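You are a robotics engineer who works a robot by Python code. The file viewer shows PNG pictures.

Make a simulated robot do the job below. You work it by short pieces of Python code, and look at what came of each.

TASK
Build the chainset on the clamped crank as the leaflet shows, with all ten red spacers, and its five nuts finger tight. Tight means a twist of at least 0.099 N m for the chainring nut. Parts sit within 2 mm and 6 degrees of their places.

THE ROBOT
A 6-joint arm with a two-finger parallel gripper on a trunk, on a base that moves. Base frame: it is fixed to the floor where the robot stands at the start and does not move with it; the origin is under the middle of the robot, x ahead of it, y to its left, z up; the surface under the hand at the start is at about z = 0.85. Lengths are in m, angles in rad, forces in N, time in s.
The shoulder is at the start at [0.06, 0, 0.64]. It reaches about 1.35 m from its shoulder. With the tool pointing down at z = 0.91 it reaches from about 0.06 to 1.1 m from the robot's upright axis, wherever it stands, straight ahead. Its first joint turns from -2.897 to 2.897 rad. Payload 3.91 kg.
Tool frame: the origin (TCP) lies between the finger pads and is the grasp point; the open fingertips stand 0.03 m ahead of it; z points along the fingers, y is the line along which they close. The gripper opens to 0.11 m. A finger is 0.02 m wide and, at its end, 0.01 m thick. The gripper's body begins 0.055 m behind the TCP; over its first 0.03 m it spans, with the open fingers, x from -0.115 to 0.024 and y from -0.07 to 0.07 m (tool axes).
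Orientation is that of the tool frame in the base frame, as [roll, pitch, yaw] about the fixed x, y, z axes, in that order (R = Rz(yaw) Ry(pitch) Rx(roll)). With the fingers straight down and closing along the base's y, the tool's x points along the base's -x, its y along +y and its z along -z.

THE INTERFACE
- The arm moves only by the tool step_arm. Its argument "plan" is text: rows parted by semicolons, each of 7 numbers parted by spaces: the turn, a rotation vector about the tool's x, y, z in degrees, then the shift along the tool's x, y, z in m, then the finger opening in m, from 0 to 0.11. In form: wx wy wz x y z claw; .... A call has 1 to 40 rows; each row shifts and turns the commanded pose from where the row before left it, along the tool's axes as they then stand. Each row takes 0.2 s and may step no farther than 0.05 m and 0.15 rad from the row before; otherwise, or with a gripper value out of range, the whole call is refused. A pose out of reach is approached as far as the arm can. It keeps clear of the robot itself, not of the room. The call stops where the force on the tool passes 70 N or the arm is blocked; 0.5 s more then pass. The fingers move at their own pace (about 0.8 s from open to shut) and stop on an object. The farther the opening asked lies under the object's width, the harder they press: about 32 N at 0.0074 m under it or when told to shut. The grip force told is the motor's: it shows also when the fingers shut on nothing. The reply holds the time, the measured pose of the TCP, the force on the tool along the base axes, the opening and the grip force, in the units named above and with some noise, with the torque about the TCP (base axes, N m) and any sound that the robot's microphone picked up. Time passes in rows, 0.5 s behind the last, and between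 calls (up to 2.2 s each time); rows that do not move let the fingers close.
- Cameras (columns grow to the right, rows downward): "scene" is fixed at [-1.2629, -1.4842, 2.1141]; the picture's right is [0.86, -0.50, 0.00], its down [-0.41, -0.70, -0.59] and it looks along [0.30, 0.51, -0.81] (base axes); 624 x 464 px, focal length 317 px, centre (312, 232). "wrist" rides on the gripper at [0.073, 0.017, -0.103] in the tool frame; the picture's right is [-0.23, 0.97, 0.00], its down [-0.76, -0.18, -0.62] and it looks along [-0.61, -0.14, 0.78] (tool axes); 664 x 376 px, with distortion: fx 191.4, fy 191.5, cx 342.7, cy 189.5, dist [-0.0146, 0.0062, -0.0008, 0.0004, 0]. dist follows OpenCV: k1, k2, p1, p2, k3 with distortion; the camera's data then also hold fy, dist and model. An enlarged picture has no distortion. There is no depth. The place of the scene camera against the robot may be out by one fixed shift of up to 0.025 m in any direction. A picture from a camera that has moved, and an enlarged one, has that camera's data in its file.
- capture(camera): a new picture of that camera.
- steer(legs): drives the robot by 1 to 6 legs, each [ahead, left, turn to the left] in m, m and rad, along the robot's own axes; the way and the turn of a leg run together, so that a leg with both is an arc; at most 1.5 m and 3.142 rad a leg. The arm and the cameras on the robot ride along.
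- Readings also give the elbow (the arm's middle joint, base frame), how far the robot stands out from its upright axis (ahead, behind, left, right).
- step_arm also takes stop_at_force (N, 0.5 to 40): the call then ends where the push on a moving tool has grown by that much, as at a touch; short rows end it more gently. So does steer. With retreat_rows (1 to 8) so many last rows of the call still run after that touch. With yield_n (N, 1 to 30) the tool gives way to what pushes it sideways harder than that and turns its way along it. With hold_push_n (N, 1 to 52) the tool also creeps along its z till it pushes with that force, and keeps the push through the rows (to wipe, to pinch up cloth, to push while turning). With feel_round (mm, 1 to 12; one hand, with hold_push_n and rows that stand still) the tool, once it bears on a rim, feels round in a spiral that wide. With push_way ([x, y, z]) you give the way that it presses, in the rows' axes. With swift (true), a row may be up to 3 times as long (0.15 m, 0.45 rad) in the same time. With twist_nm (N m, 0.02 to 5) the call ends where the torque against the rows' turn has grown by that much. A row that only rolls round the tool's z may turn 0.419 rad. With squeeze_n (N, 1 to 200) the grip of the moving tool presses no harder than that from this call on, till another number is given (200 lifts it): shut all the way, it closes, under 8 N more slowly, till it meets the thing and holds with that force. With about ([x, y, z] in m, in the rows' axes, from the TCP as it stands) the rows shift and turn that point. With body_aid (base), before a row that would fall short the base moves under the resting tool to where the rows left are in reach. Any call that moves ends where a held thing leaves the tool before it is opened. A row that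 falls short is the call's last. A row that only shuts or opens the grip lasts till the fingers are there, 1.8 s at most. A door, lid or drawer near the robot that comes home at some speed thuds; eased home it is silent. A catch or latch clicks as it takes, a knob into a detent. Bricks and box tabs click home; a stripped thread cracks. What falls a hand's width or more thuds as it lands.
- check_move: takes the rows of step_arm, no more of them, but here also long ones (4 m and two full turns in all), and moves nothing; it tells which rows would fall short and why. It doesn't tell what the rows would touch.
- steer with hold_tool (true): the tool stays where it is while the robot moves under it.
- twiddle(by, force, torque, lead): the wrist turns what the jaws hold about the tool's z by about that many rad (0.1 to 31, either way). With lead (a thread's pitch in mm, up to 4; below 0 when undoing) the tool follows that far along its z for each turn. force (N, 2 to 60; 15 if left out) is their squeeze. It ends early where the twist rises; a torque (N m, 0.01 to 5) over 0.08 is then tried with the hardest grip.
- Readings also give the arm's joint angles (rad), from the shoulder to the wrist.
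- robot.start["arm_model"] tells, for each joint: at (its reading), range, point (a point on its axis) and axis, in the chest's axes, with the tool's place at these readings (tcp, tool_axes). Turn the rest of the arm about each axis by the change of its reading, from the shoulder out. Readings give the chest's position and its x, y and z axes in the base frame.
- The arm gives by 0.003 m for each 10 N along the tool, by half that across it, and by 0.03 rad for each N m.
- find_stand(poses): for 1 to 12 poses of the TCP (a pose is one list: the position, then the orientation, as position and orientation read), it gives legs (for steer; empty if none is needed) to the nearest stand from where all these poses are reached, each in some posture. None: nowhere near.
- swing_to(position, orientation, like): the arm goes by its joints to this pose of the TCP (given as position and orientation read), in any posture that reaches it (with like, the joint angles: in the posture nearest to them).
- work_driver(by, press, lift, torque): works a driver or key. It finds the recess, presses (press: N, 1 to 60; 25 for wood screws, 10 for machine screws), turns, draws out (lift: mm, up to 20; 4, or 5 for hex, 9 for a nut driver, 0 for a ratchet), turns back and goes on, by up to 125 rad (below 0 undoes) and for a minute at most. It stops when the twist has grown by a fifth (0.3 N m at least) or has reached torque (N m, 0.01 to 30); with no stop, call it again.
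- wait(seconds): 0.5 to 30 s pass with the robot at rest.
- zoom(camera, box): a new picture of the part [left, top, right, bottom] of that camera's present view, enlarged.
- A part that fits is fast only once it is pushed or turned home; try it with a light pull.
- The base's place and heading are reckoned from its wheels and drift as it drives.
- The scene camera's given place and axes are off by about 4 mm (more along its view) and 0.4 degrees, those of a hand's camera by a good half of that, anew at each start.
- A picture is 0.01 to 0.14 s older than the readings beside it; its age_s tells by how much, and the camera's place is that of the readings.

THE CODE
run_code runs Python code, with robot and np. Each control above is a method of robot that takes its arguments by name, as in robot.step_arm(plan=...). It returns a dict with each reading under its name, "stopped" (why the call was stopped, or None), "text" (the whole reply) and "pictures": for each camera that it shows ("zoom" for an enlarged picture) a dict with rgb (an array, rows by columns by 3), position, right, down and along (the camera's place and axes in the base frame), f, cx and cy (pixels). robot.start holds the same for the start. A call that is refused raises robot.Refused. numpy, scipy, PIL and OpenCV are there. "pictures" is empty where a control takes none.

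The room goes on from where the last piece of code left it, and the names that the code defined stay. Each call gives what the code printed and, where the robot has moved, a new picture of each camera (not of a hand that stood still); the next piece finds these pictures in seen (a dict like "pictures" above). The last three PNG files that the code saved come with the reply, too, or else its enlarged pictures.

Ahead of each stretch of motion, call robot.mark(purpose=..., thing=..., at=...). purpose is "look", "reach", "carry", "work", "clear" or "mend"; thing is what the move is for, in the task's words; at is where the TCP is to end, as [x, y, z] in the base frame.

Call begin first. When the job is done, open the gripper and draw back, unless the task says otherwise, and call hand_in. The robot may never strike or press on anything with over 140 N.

Request:
begin()

```text
The code runs in /workdir/runs/start0.
time: 0.0
position: [0.5369, -0.3704, 1.1715]
orientation: [-3.141, -0.001, 3.141]
ft_force: [0.1, -0.4, -0.7]
wrist_torque: [0.02, 0.0, 0.0]
finger_gap: 0.11
grip_force: 0.1
joint angles: [0.663, 0.042, 0.0, 1.339, 0.0, 1.759, -0.663]
elbow: [0.1156, -0.0453, 1.2283]
robot x, y, heading: [0.0002, -0.0013, 0.0]
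stands out: [0.654, 0.305, 0.305, 0.441]
chest position: [0.0611, -0.0019, 0.6398]
chest axes: [[1.0, 0.0, -0.0027], [0.0, 1.0, 0.0014], [0.0027, -0.0014, 1.0]]
at 0 s; pictures: scene, wrist
```

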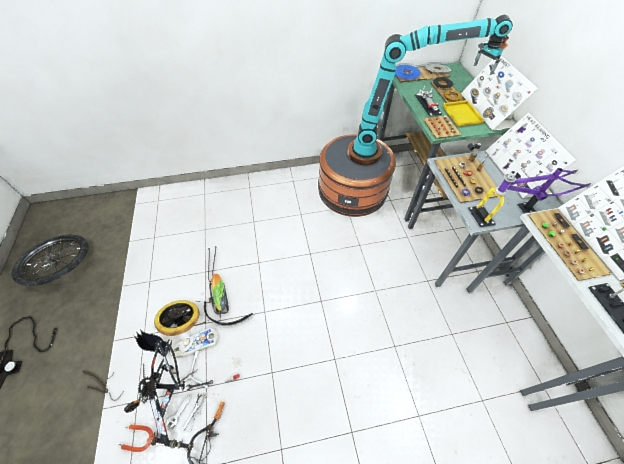

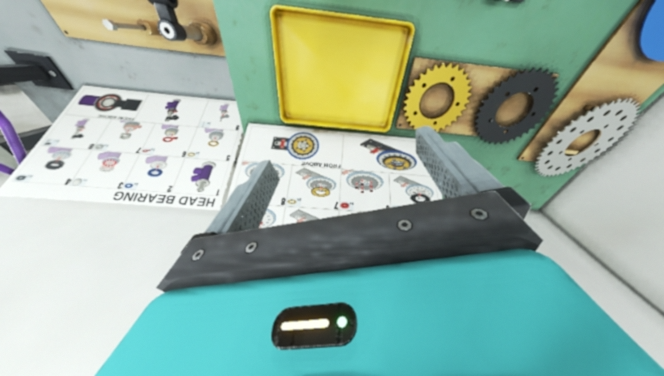

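```python
from PIL import Image
import json
def save(p,name,scale=1):
    im=Image.fromarray(np.asarray(p['rgb']).astype('uint8'))
    if scale!=1: im=im.resize((int(im.width*scale),int(im.height*scale)),Image.LANCZOS)
    im.save(name)
print({k:(v if k!='pictures' else None) for k,v in robot.start.items()})
for k,p in robot.start['pictures'].items(): print(k,{a:b for a,b in p.items() if a!='rgb'})
z1=robot.zoom(camera='scene',box=[385,45,545,165]); save(z1['pictures']['zoom'],'a.png')
z2=robot.zoom(camera='scene',box=[455,55,545,135]); save(z2['pictures']['zoom'],'b.png')
z3=robot.zoom(camera='scene',box=[390,55,490,145]); save(z3['pictures']['zoom'],'c.png')
print(z1['pictures']['zoom']['rgb'].shape)
```

```text
{'stopped': None, 'text': 'time: 0.0\nposition: [0.5369, -0.3704, 1.1715]\norientation: [-3.141, -0.001, 3.141]\nft_force: [0.1, -0.4, -0.7]\nwrist_torque: [0.02, 0.0, 0.0]\nfinger_gap: 0.11\ngrip_force: 0.1\njoint angles: [0.663, 0.042, 0.0, 1.339, 0.0, 1.759, -0.663]\nelbow: [0.1156, -0.0453, 1.2283]\nrobot x, y, heading: [0.0002, -0.0013, 0.0]\nstands out: [0.654, 0.305, 0.305, 0.441]\nchest position: [0.0611, -0.0019, 0.6398]\nchest axes: [[1.0, 0.0, -0.0027], [0.0, 1.0, 0.0014], [0.0027, -0.0014, 1.0]]', 'time': 0.0, 'position': [0.5369, -0.3704, 1.1715], 'orientation': [-3.141, -0.001, 3.141], 'ft_force': [0.1, -0.4, -0.7], 'wrist_torque': [0.02, 0.0, 0.0], 'finger_gap': 0.11, 'grip_force': 0.1, 'joint angles': [0.663, 0.042, 0.0, 1.339, 0.0, 1.759, -0.663], 'elbow': [0.1156, -0.0453, 1.2283], 'robot x, y, heading': [0.0002, -0.0013, 0.0], 'stands out': [0.654, 0.305, 0.305, 0.441], 'chest position': [0.0611, -0.0019, 0.6398], 'chest axes': [[1.0, 0.0, -0.0027], [0.0, 1.0, 0.0014], [0.0027, -0.0014, 1.0]], 'pictures': None, 'arm_model': {'at': [0.66288,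 0.04136, 0.0, 1.33884, 0.0007, 1.75982, -0.66305], 'range': [[-2.86234, 2.86234], [-1.46608, 2.05949], [0.0, 0.0], [0.03491, 2.56563], [-2.86234, 2.86234], [-2.00713, 2.00713], [-3.00197, 3.00197]], 'point': [[-0.0013, 0.0007, -0.1493], [-0.0017, 0.0009, 0.0007], [0.0036, -0.0034, 0.1784], [0.0524, -0.0418, 0.5913], [0.1808, -0.1421, 0.6703], [0.4686, -0.3669, 0.7419], [0.4689, -0.367, 0.6719]], 'axis': [[0.0027, -0.0014, -1.0], [0.6154, 0.7882, 0.0006], [0.0, 0.0, 0.0], [0.6154, 0.7882, 0.0006], [0.7735, -0.604, 0.1923], [0.6153, 0.7883, 0.0012], [0.0043, -0.0019, -1.0]], 'slides': [False, False, False, False, False, False, False], 'tcp': [0.4695, -0.3673, 0.5369], 'tool_axes': [[-1.0, -0.0003, -0.0043], [-0.0003, 1.0, -0.0019], [0.0043, -0.0019, -1.0]]}}
scene {'position': array([-1.2629, -1.4842,  2.1141]), 'right': array([ 0.8636, -0.5042,  0.    ]), 'down': array([-0.4087, -0.7   , -0.5856]), 'along': array([ 0.2953,  0.5058, -0.8106]), 'f': 317.3, 'cx': 312.0, 'cy': 232.0, 'age_s': 0.036}
wrist {'position': array([ 0.4616, -0.3546,  1.2738]), 'right': array([0.2261, 0.9741, 0.0013]), 'down': array([ 0.762 , -0.1777,  0.6226]), 'along': array([ 0.6067, -0.1398, -0.7825]), 'f': 191.4, 'cx': 342.7, 'cy': 189.5, 'fy': 191.5, 'dist': array([-0.0146,  0.0062, -0.0008,  0.0004,  0.    ]), 'model': 'radial', 'age_s': 0.021}
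(464, 624, 3)
at 0 s; pictures: a.png, b.png, c.png
```

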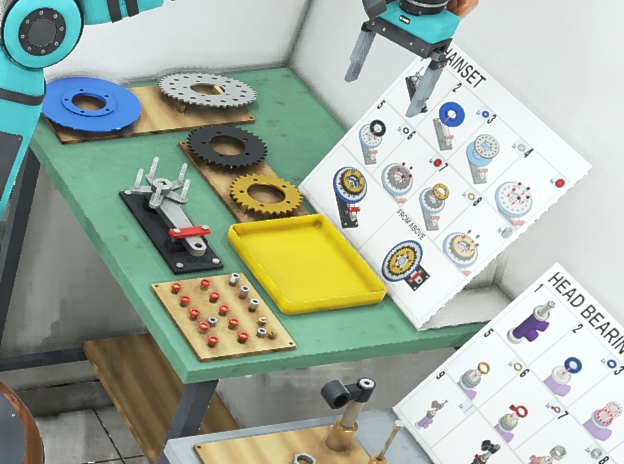

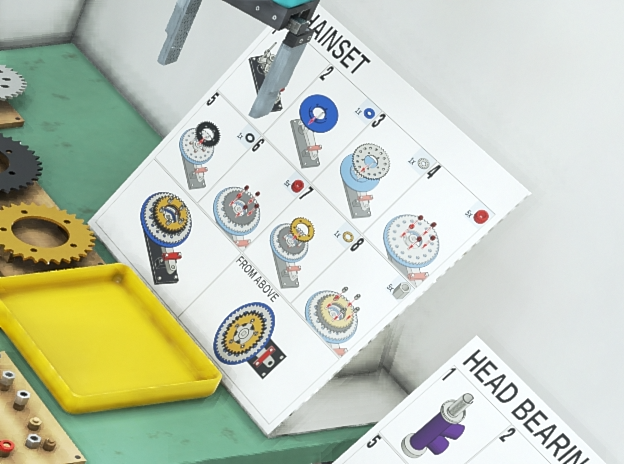

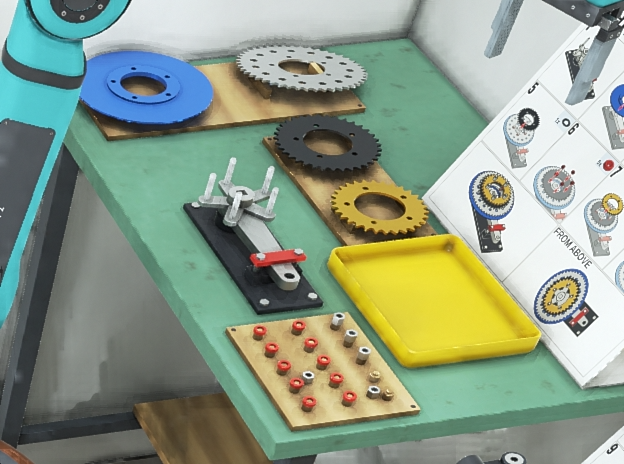

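```python
z=robot.zoom(camera='scene',box=[468,62,516,110]); save(z['pictures']['zoom'],'a.png',2)
z=robot.zoom(camera='scene',box=[480,80,535,130]); save(z['pictures']['zoom'],'b.png',2)
z=robot.zoom(camera='wrist',box=[235,115,455,235]); save(z['pictures']['zoom'],'c.png',2)
```

```text
at 0 s; pictures: a.png, b.png, c.png
```

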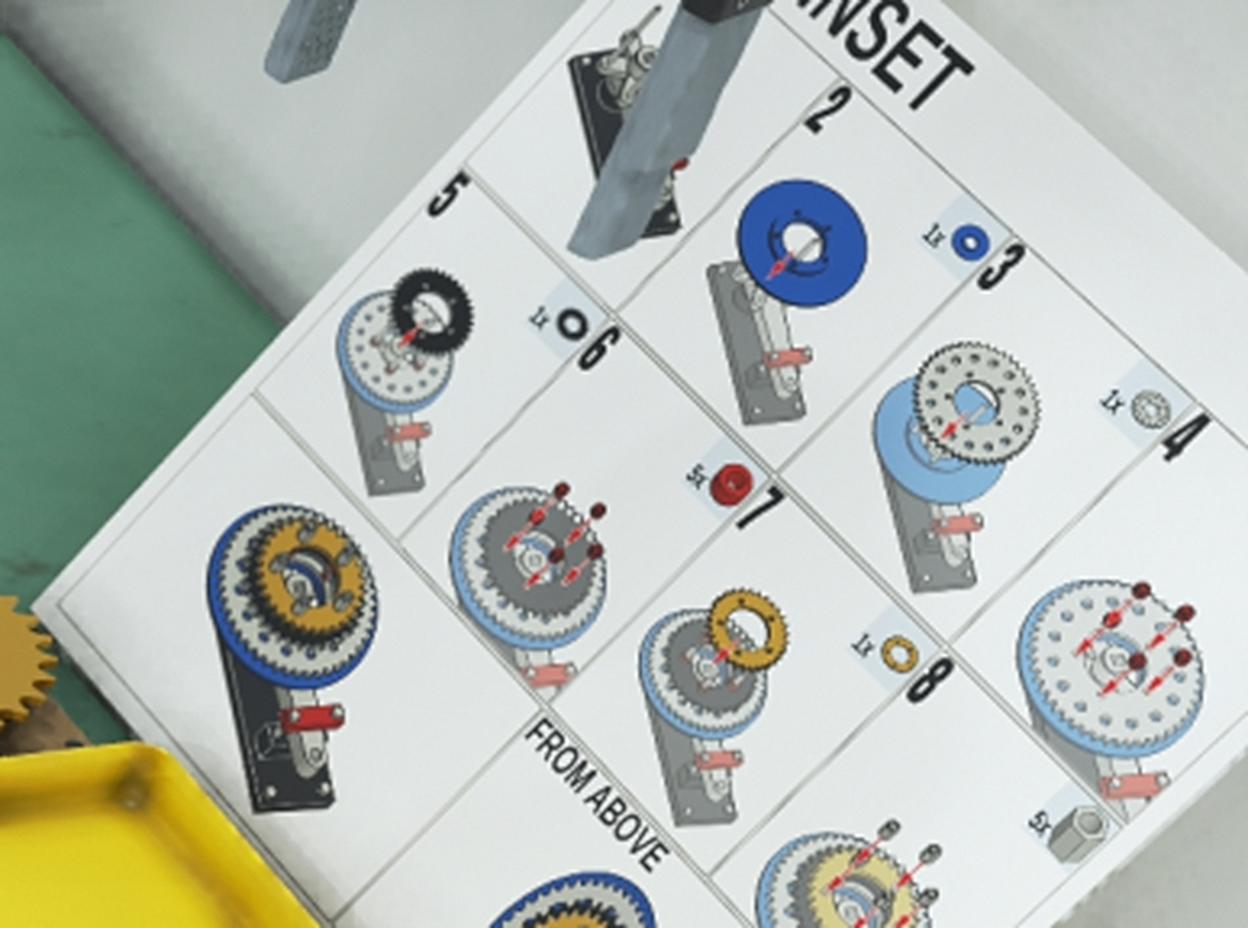

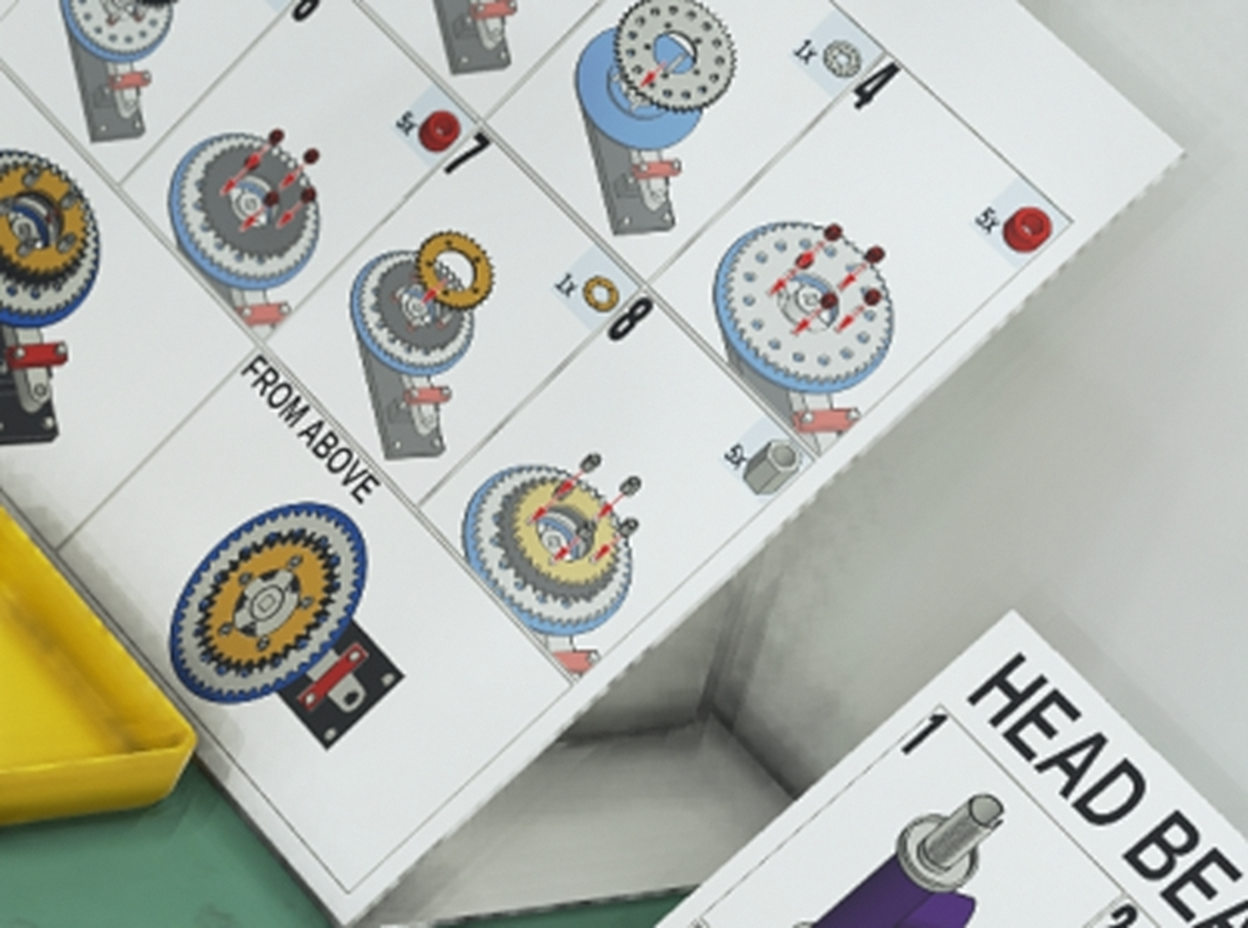

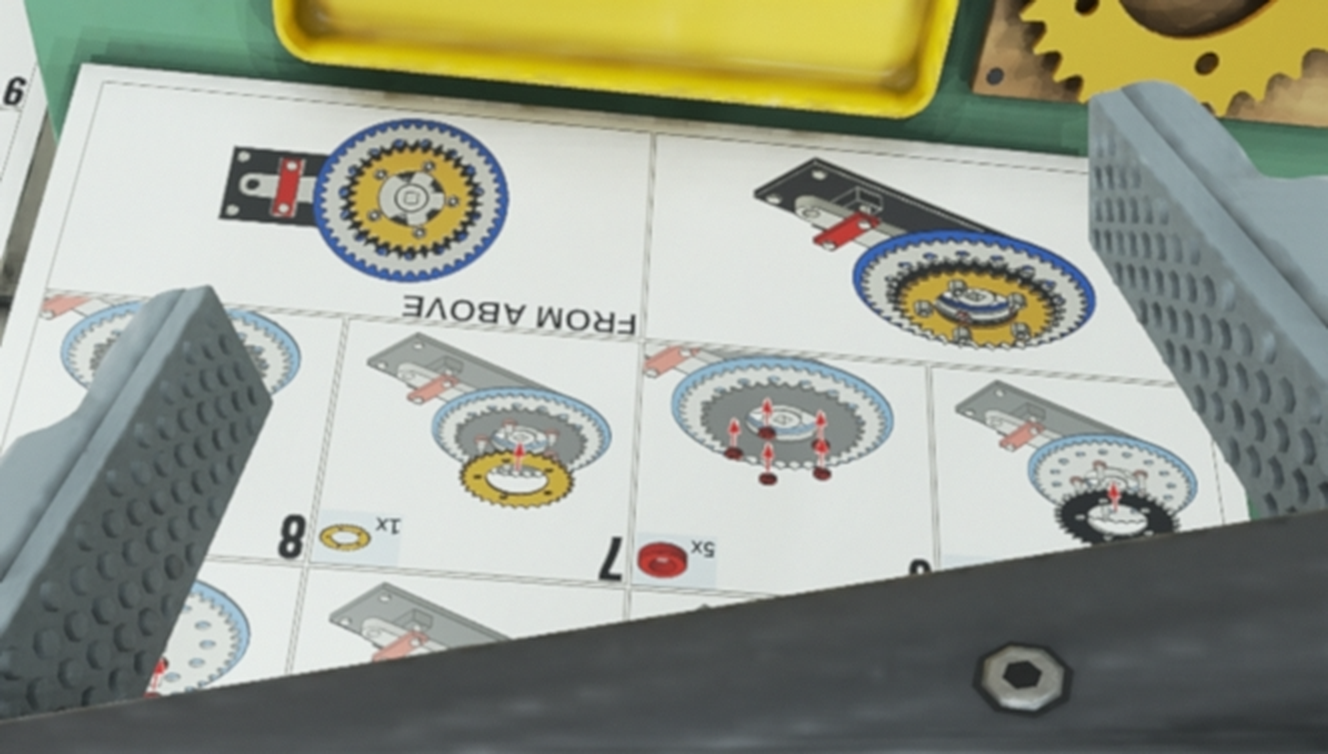

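```python
z=robot.zoom(camera='wrist',box=[265,120,335,170]); save(z['pictures']['zoom'],'a.png',2)
z=robot.zoom(camera='wrist',box=[395,45,570,160]); save(z['pictures']['zoom'],'b.png',2)
z=robot.zoom(camera='wrist',box=[520,80,664,190]); save(z['pictures']['zoom'],'c.png',2)
```

```text
at 0 s; pictures: a.png, b.png, c.png
```

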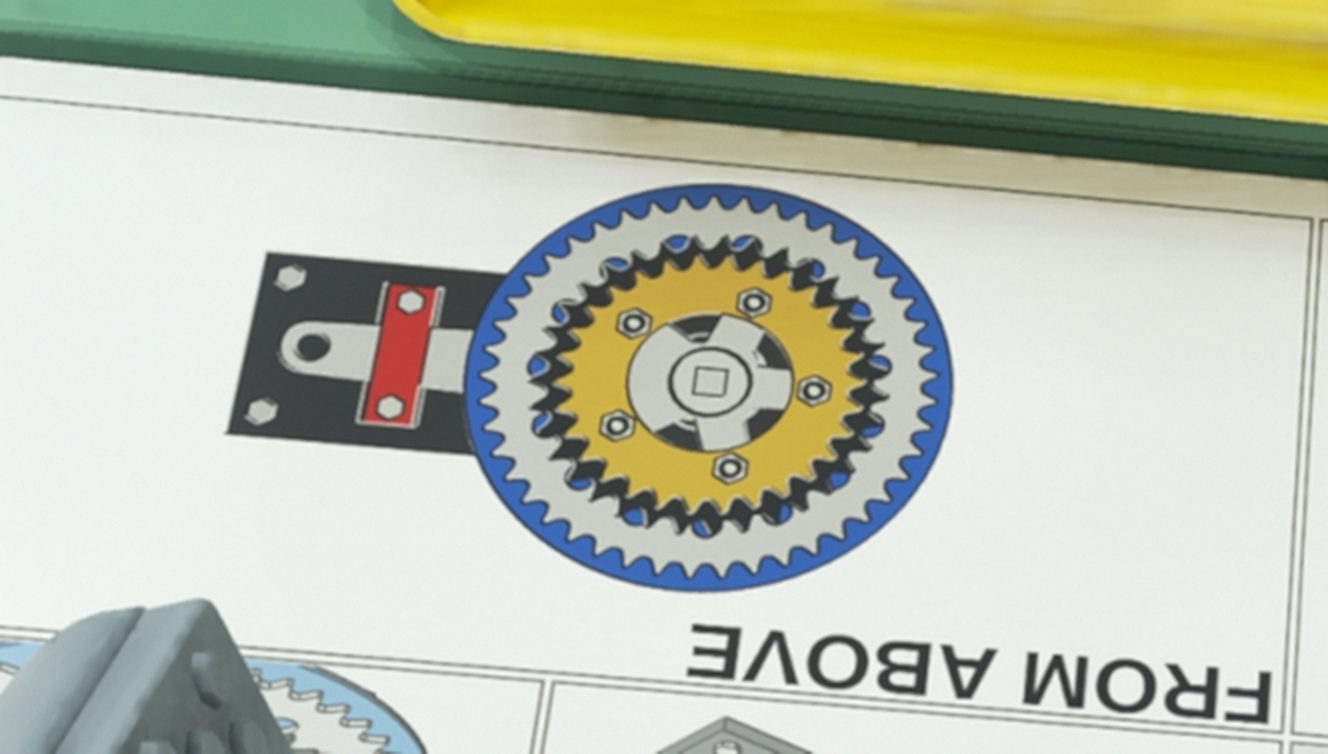

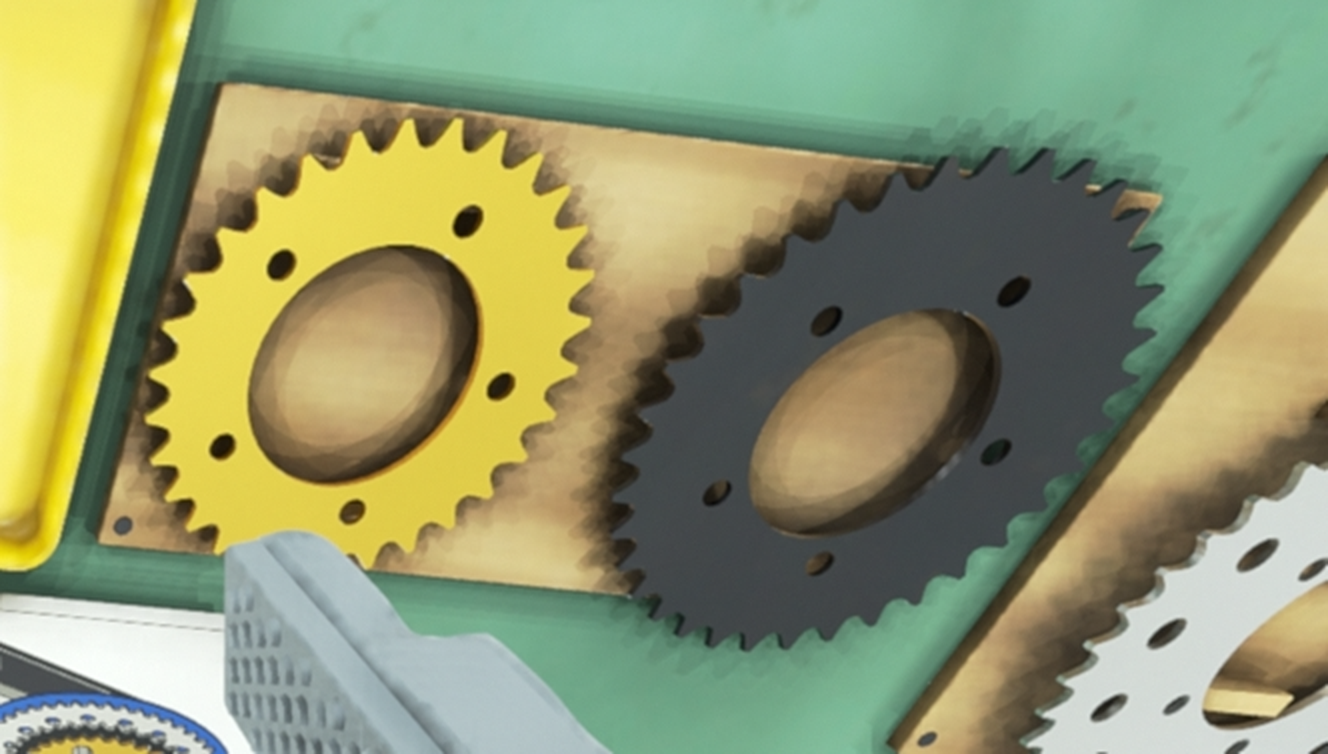

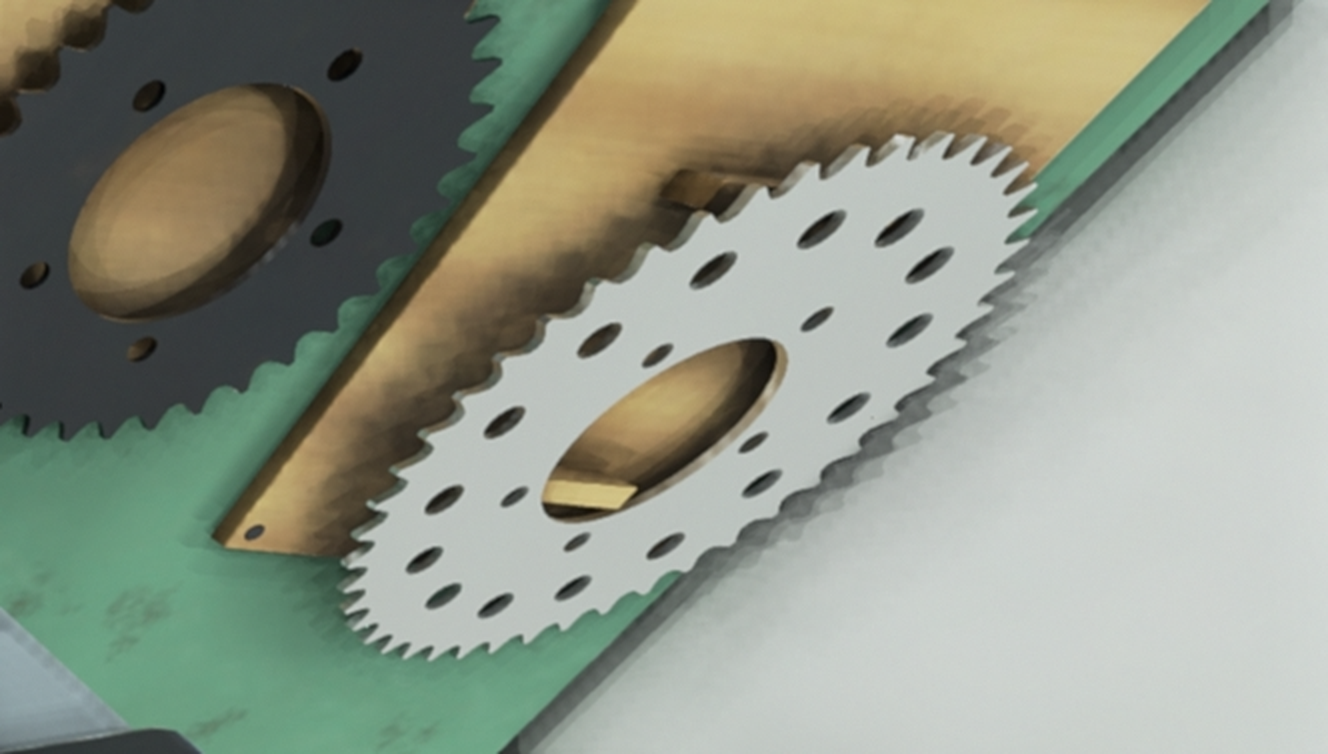

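```python
z=robot.zoom(camera='scene',box=[412,80,452,118]); save(z['pictures']['zoom'],'a.png',2)
z=robot.zoom(camera='scene',box=[420,108,465,142]); save(z['pictures']['zoom'],'b.png',2)
z=robot.zoom(camera='scene',box=[393,56,468,108]); save(z['pictures']['zoom'],'c.png',2)
```

```text
at 0 s; pictures: a.png, b.png, c.png
```

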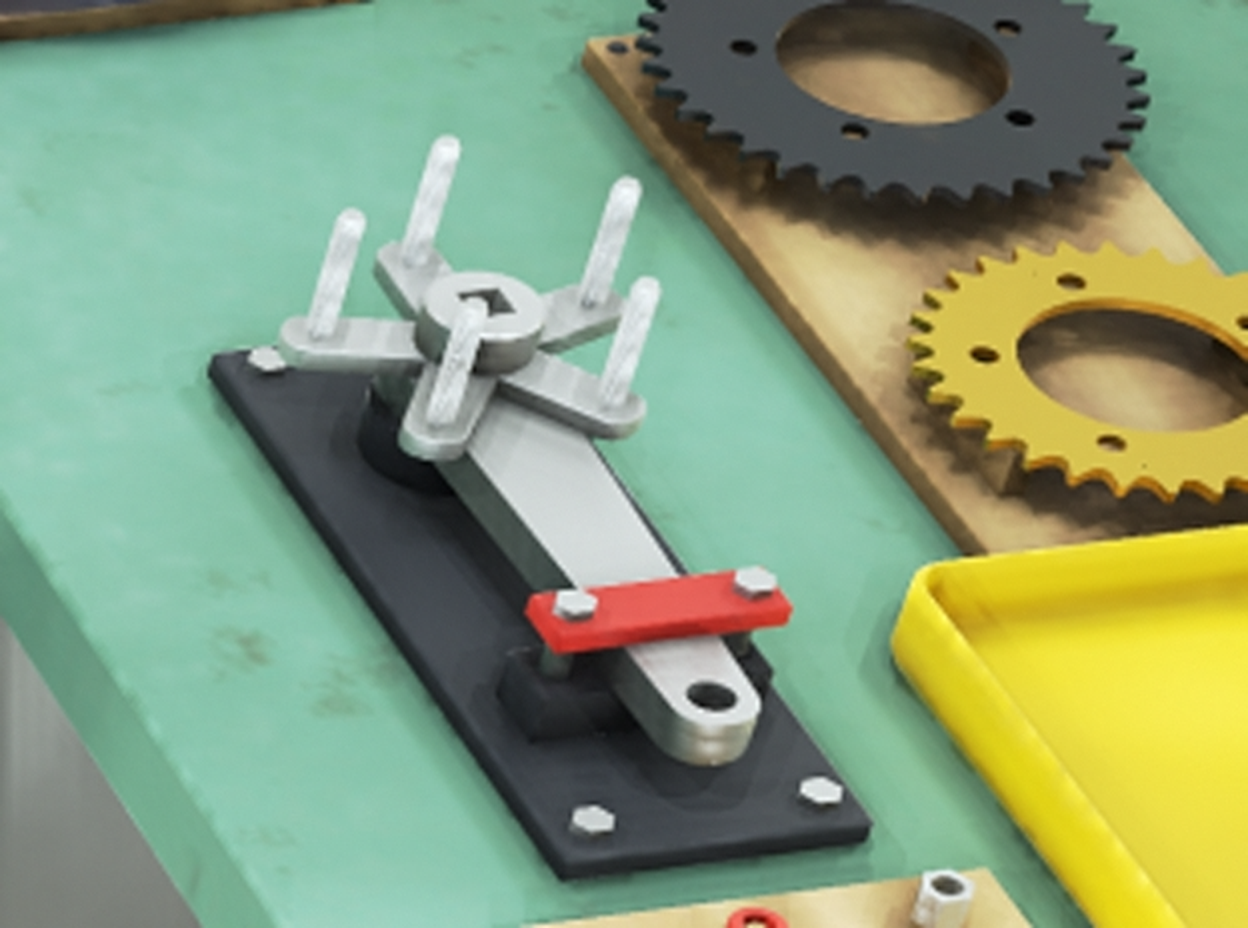

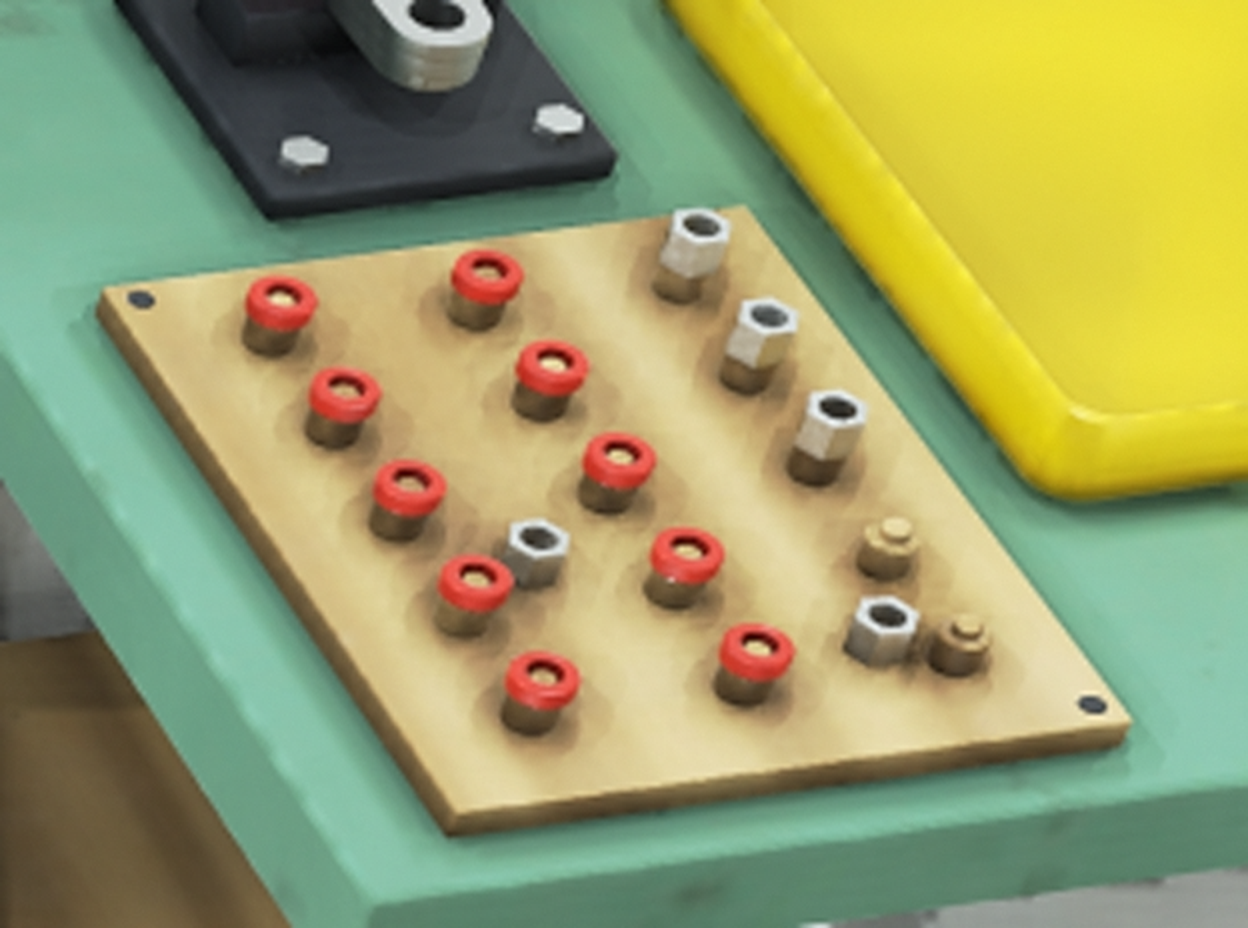

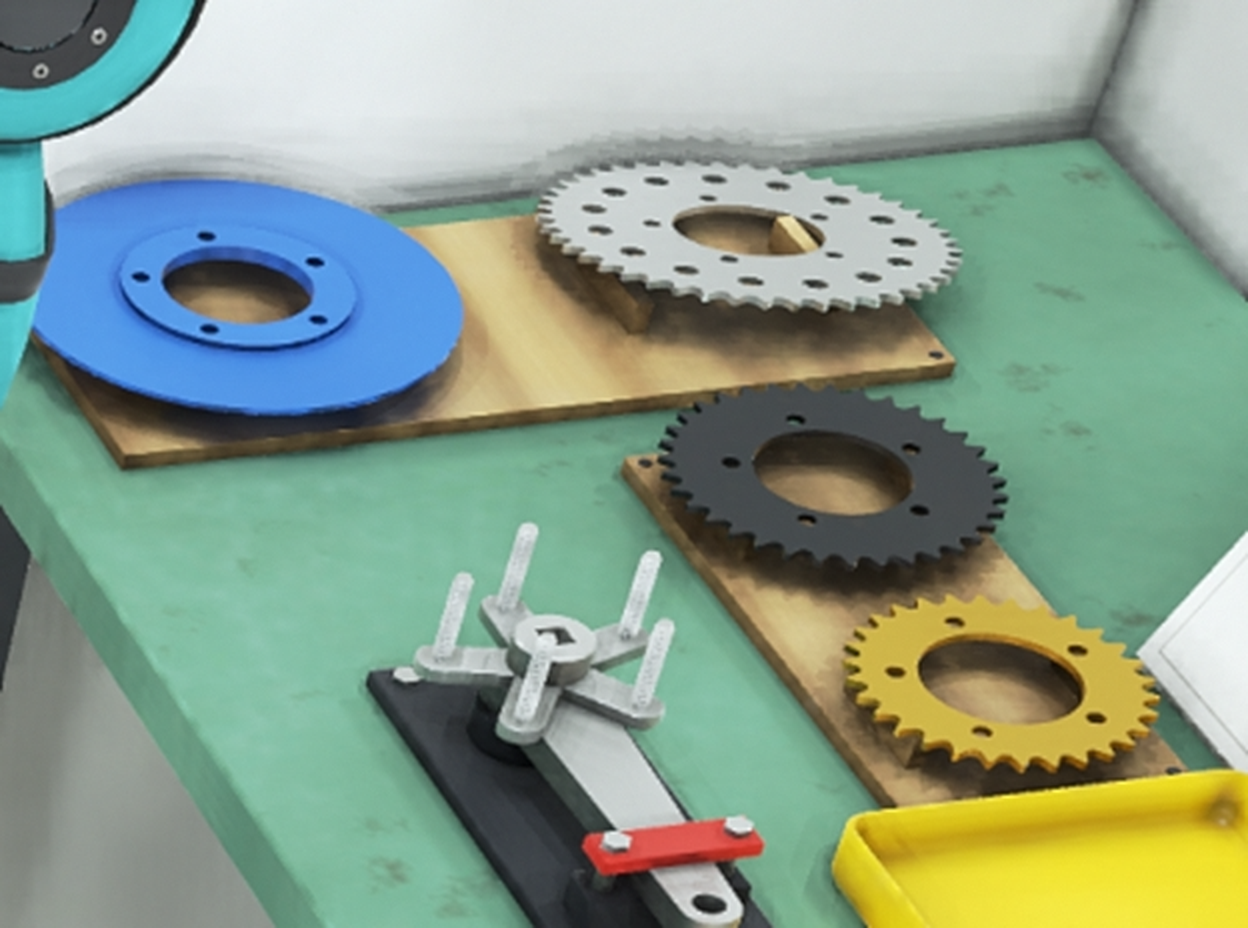

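```python
import cv2
from scipy.spatial.transform import Rotation as Rot
from scipy.optimize import least_squares
np.set_printoptions(precision=4,suppress=True,linewidth=150)
def Z(cam,box):
    return robot.zoom(camera=cam,box=[float(b) for b in box])['pictures']['zoom']
def ray(p,u,v):
    d=p['along']+p['right']*(u-p['cx'])/p['f']+p['down']*(v-p['cy'])/p.get('fy',p['f'])
    return np.array(p['position']),d/np.linalg.norm(d)
def onz(p,u,v,z):
    o,d=ray(p,u,v); return o+d*(z-o[2])/d[2]
def proj(p,X):
    X=np.asarray(X)-p['position']
    w=X@p['along']
    return np.stack([p['cx']+p['f']*(X@p['right'])/w,p['cy']+p.get('fy',p['f'])*(X@p['down'])/w],-1)
def tri(rays):
    A=np.zeros((3,3));b=np.zeros(3)
    for o,d in rays:
        M=np.eye(3)-np.outer(d,d);A+=M;b+=M@o
    X=np.linalg.solve(A,b)
    return X,[np.linalg.norm(np.cross(X-o,d)) for o,d in rays]
W1=Z('wrist',[395,45,570,160]); W2=Z('wrist',[520,80,664,190])
S1=Z('scene',[393,56,468,108]); S2=Z('scene',[412,80,452,118]); S3=Z('scene',[420,108,465,142])
print({a:b for a,b in W1.items() if a!='rgb'}); print({a:b for a,b in S1.items() if a!='rgb'})
gw=[(468,221),(281,264),(222,446),(352,511),(500,386)]
gs=[(895,672),(982,731),(1096,718),(1077,650),(954,622)]
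bw=[(1014,291),(826,320),(717,492),(819,563),(995,451)]
bs=[(731,462),(807,519),(919,510),(911,448),(795,419)]
sw=[(817,318),(657,354),(514,496),(577,541),(753,442)]
ss=[(651,223),(729,259),(833,255),(819,217),(708,198)]
for nm,Wp,w,s in [('gold',W1,gw,gs),('black',W1,bw,bs),('silver',W2,sw,ss)]:
    print(nm)
    for a,b in zip(w,s):
        print(tri([ray(Wp,a[0]/2,a[1]/2),ray(S1,b[0]/2,b[1]/2)]))
```

```text
{'position': array([ 0.4616, -0.3546,  1.2738]), 'right': array([0.2261, 0.9741, 0.0013]), 'down': array([ 0.762 , -0.1777,  0.6226]), 'along': array([ 0.6067, -0.1398, -0.7825]), 'f': 622.3, 'cx': -125.1, 'cy': 472.3, 'age_s': 0.021}
{'position': array([-1.2629, -1.4842,  2.1141]), 'right': array([ 0.8636, -0.5042,  0.    ]), 'down': array([-0.4087, -0.7   , -0.5856]), 'along': array([ 0.2953,  0.5058, -0.8106]), 'f': 2640.0, 'cx': -673.9, 'cy': 1480.0, 'age_s': 0.036}
gold
(array([ 0.5574, -0.1894,  0.9064]), [np.float64(0.0037195006855482915), np.float64(0.003719500685548032)])
(array([ 0.558 , -0.2366,  0.9049]), [np.float64(0.005057959674499182), np.float64(0.005057959674499019)])
(array([ 0.6034, -0.2525,  0.9048]), [np.float64(0.006417146422295686), np.float64(0.00641714642229599)])
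(array([ 0.6292, -0.2158,  0.9082]), [np.float64(0.00581321072027561), np.float64(0.005813210720275678)])
(array([ 0.6006, -0.1774,  0.9093]), [np.float64(0.0038558307615775052), np.float64(0.003855830761577261)])
black
(array([ 0.6041, -0.0461,  0.9119]), [np.float64(0.0003835753822916395), np.float64(0.00038357538229176794)])
(array([ 0.6006, -0.094 ,  0.912 ]), [np.float64(0.0011042706919787617), np.float64(0.00110427069197876)])
(array([ 0.6419, -0.1145,  0.915 ]), [np.float64(0.002368487782514364), np.float64(0.0023684877825143414)])
(array([ 0.6692, -0.0814,  0.9182]), [np.float64(0.0014409386643094854), np.float64(0.001440938664309447)])
(array([ 0.6466, -0.0384,  0.9154]), [np.float64(0.0004559603528524142), np.float64(0.00045596035285254204)])
silver
(array([0.7078, 0.1143, 0.9128]), [np.float64(0.004352283861592811), np.float64(0.004352283861592883)])
(array([0.7026, 0.0632, 0.9219]), [np.float64(0.0032335333329119404), np.float64(0.003233533332912057)])
(array([0.7407, 0.0401, 0.925 ]), [np.float64(0.002415768272542316), np.float64(0.002415768272542124)])
(array([0.7682, 0.0746, 0.9188]), [np.float64(0.0031224530610600336), np.float64(0.0031224530610599434)])
(array([0.7496, 0.1216, 0.9104]), [np.float64(0.004212552946077965), np.float64(0.004212552946077981)])
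at 0 s; pictures: 016_zoom.png, 017_zoom.png, 018_zoom.png
```

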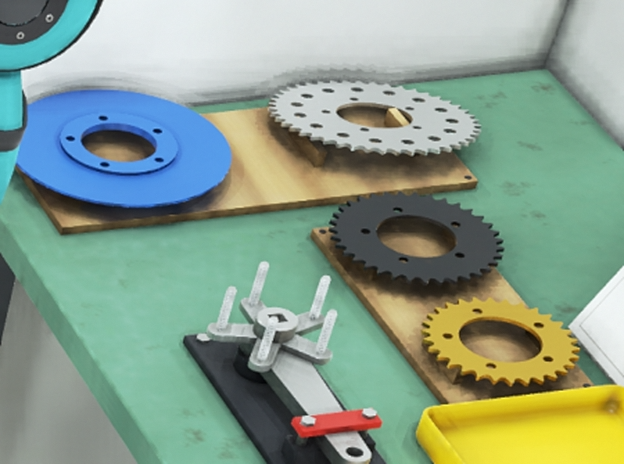

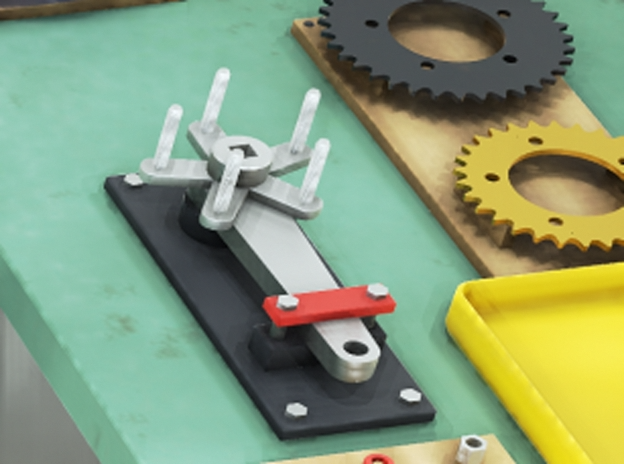

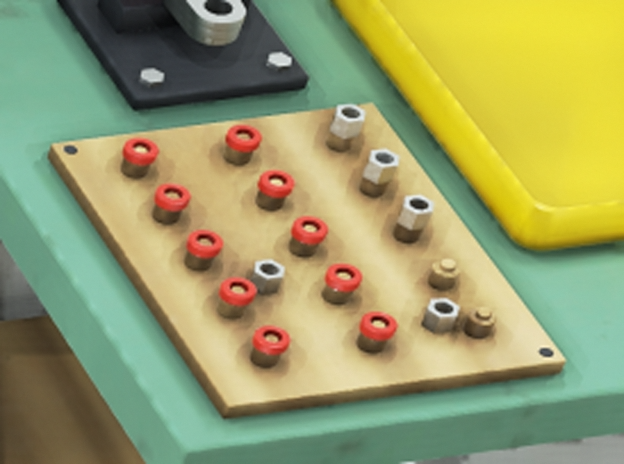

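```python
from PIL import ImageDraw
def overlay(p,pts,name,scale=2,lines=None,r=3):
    im=Image.fromarray(np.asarray(p['rgb']).astype('uint8')).resize((int(p['rgb'].shape[1]*scale),int(p['rgb'].shape[0]*scale)),Image.LANCZOS)
    d=ImageDraw.Draw(im)
    for X in pts:
        u,v=proj(p,X)*scale
        d.line([u-r,v,u+r,v],fill=(255,0,255));d.line([u,v-r,u,v+r],fill=(255,0,255))
    for L in (lines or []):
        q=proj(p,np.array(L))*scale
        d.line([tuple(a) for a in q],fill=(255,0,255))
    im.save(name)
G=Z('scene',[468,35,518,75])
T=np.array(robot.start['position'])
ls=[]
for s in (1,-1):
    ls.append([T+[a,s*b,-0.03] for a,b in [(-.01,.055),(.01,.055),(.01,.065),(-.01,.065),(-.01,.055)]])
overlay(G,[T],'a.png',lines=ls)
Wf=Z('wrist',[150,110,560,290])
overlay(Wf,[T],'b.png',lines=ls)
save(Z('scene',[422,58,458,82]),'c.png',2)
```

```text
at 0 s; pictures: a.png, b.png, c.png
```

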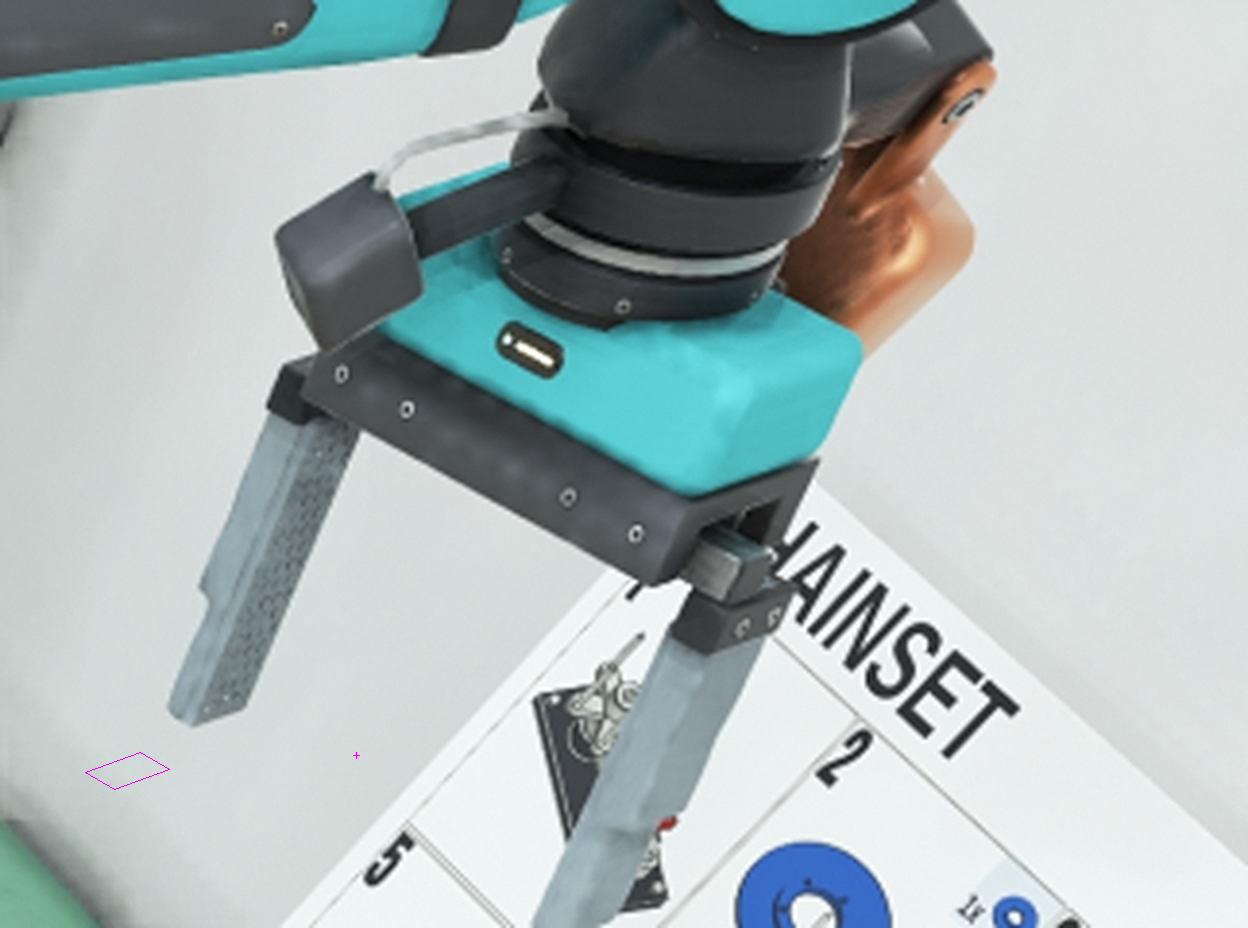

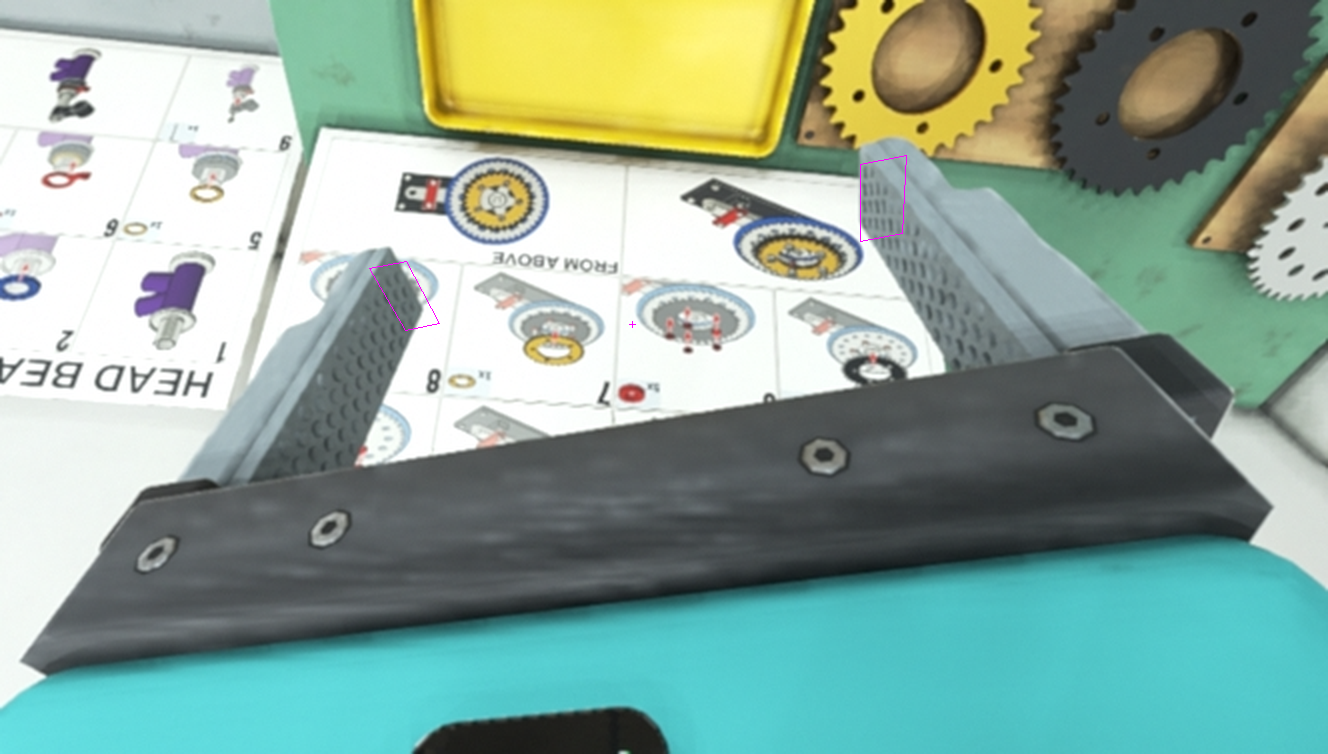

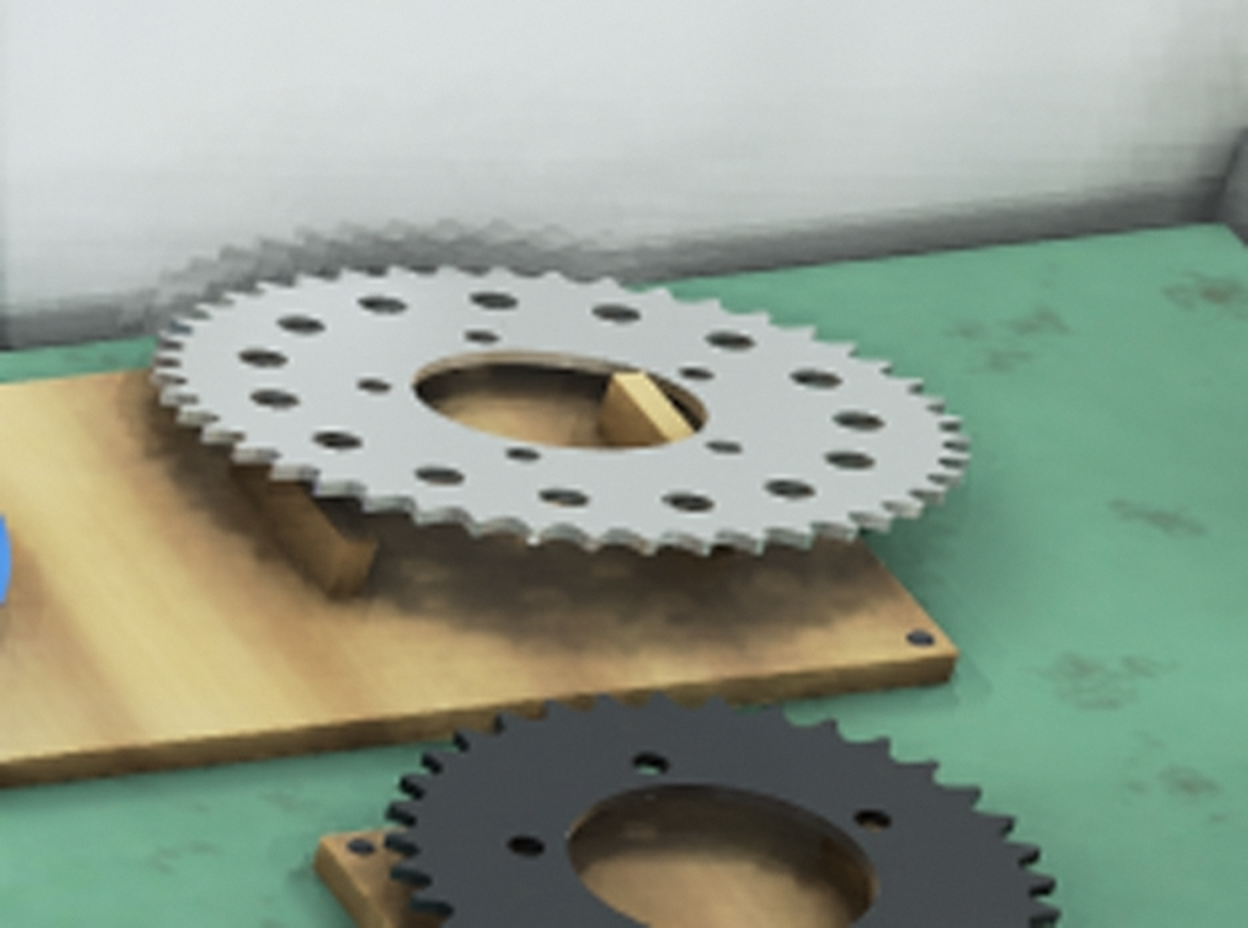

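```python
def adj(p,dt,dr):
    q=dict(p); R=Rot.from_rotvec(dr).as_matrix()
    q['position']=np.array(p['position'])+dt
    for k in('right','down','along'): q[k]=R@np.array(p[k])
    return q
def pent(c,r,a,R=None):
    P=np.array([[r*np.cos(a+k*2*np.pi/5),r*np.sin(a+k*2*np.pi/5),0] for k in range(5)])
    if R is not None: P=P@R.T
    return P+c
scr_w=[(156,553),(329,528),(824,456),(1065,421)]; scr_s=[(636,533),(568,497),(407,409),(341,373)]
def res(x):
    dS,rS,dW,rW=x[0:3],x[3:6],x[6:9],x[9:12]; r=x[12]
    out=[dS/0.012,rS/0.005,dW/0.0015,rW/0.003]
    s1=adj(S1,dS,rS);w1=adj(W1,dW,rW);w2=adj(W2,dW,rW);g=adj(G,dS,rS);wf=adj(Wf,dW,rW)
    Pg=pent([x[13],x[14],x[15]],r,x[16]);Pb=pent([x[17],x[18],x[15]],r,x[19])
    Ps=pent(x[20:23],r,x[23],Rot.from_rotvec([x[24],x[25],0]).as_matrix())
    for P,wp,w,s in[(Pg,w1,gw,gs),(Pb,w1,bw,bs),(Ps,w2,sw,ss)]:
        out+=[(proj(wp,P)*2-np.array(w)).ravel()/2,(proj(s1,P)*2-np.array(s)).ravel()/1.5]
    F=[T+[-.01,.055,-.03],T+[.01,.055,-.03]]
    out+=[(proj(g,F)*2-np.array([(193,727),(246,707)])).ravel()/4]
    F=[T+[-.01,.055,-.03],T+[.01,.055,-.03],T+[-.01,-.055,-.03],T+[.01,-.055,-.03]]
    out+=[(proj(wf,F)*2-np.array([(862,148),(862,229),(389,249),(422,310)])).ravel()/4]
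    Sc=np.array([[T[0]+x[26],T[1]+yy,T[2]+x[27]] for yy in(-x[28],-x[29],x[29],x[28])])
    out+=[(proj(wf,Sc)*2-np.array(scr_w)).ravel()/3,(proj(g,Sc)*2-np.array(scr_s)).ravel()/2]
    return np.concatenate(out)
x0=np.r_[np.zeros(12),0.04,0.59,-0.21,0.89,2.5,0.63,-0.07,2.4,0.73,0.08,0.9,2.3,0,0,-0.024,0.065,0.05,0.03]
sol=least_squares(res,x0);x=sol.x;print(x,np.abs(sol.fun).max(),sol.cost); print(sol.fun.round(1))
cS=(x[0:3].copy(),x[3:6].copy())
s1=adj(S1,*cS);s2=adj(S2,*cS);s3=adj(S3,*cS)
for z in(0.87,0.88,0.89):
    P=np.array([onz(s1,u/2,v/2,z) for u,v in[(140,276),(209,328),(318,319),(315,261),(206,236)]]);print('blue',z,P.mean(0),np.linalg.norm(P-P.mean(0),axis=1))
for z in(0.94,0.96):
    P=np.array([onz(s2,u/2,v/2,z) for u,v in[(351,217),(474,305),(646,286),(627,185),(447,144)]]);print('studs',z,P.mean(0),np.linalg.norm(P-P.mean(0),axis=1))
for u,v in[(281,298),(542,673),(487,270),(756,644),(700,225),(836,408),(537,539),(887,615)]:print(onz(s3,u/2,v/2,0.88))
```

```text
[-0.0032  0.0078 -0.0132 -0.004   0.0004  0.0034  0.0046  0.0012 -0.0011 -0.0015 -0.0003  0.001   0.0429  0.6027 -0.1968  0.8749  2.5029  0.6552
 -0.0433  2.4415  0.7688  0.1296  0.8736  2.46   -0.126   0.0925 -0.0241  0.0635  0.0458  0.0251] 3.0930660815205906 12.064197936081374
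[-0.3  0.7 -1.1 -0.8  0.1  0.7  3.1  0.8 -0.7 -0.5 -0.1  0.3 -0.2 -0.2  0.   0.1  0.1 -0.1 -0.2 -0.   0.2 -0.1  0.1 -0.4  0.1  0.3 -0.1 -0.2  0.1
 -0.1  0.3 -0.1 -0.1 -0.1  0.2  0.2 -0.2  0.2  0.2 -0.1  0.3  0.2 -0.1  0.1 -0.2  0.   0.1  0.3 -0.2  0.3  0.3  0.2 -0.1  0.1  0.1  0.1 -0.1 -0.3
 -0.2  0.1 -0.  -0.1  0.2  0.1 -0.3 -0.   0.3 -0.1 -0.1 -0.1 -0.3 -0.2  0.3 -0.1  1.  -0.1 -1.3  0.1 -1.3 -0.2  0.9 -0.3  1.3  0.7  0.1  0.4  0.2
  0.2  0.  -0.   0.1 -0.2 -0.1  0.1 -0.1 -0.3 -0.4 -0.  -0.   0.3]
blue 0.87 [0.5416 0.2136 0.87  ] [0.0434 0.0429 0.0432 0.0435 0.0426]
blue 0.88 [0.5269 0.1999 0.88  ] [0.0431 0.0426 0.0429 0.0432 0.0423]
blue 0.89 [0.5122 0.1862 0.89  ] [0.0427 0.0422 0.0425 0.0428 0.0419]
studs 0.94 [ 0.4022 -0.1301  0.94  ] [0.0423 0.0421 0.0424 0.0424 0.0423]
studs 0.96 [ 0.3735 -0.1533  0.96  ] [0.0416 0.0413 0.0416 0.0416 0.0415]
[ 0.2684 -0.3291  0.88  ]
[ 0.2235 -0.4634  0.88  ]
[ 0.3177 -0.345   0.88  ]
[ 0.2724 -0.4797  0.88  ]
[ 0.3734 -0.3569  0.88  ]
[ 0.3504 -0.4247  0.88  ]
[ 0.2565 -0.4267  0.88  ]
[ 0.3055 -0.4867  0.88  ]
at 0 s; pictures: none, as the robot has not moved
```

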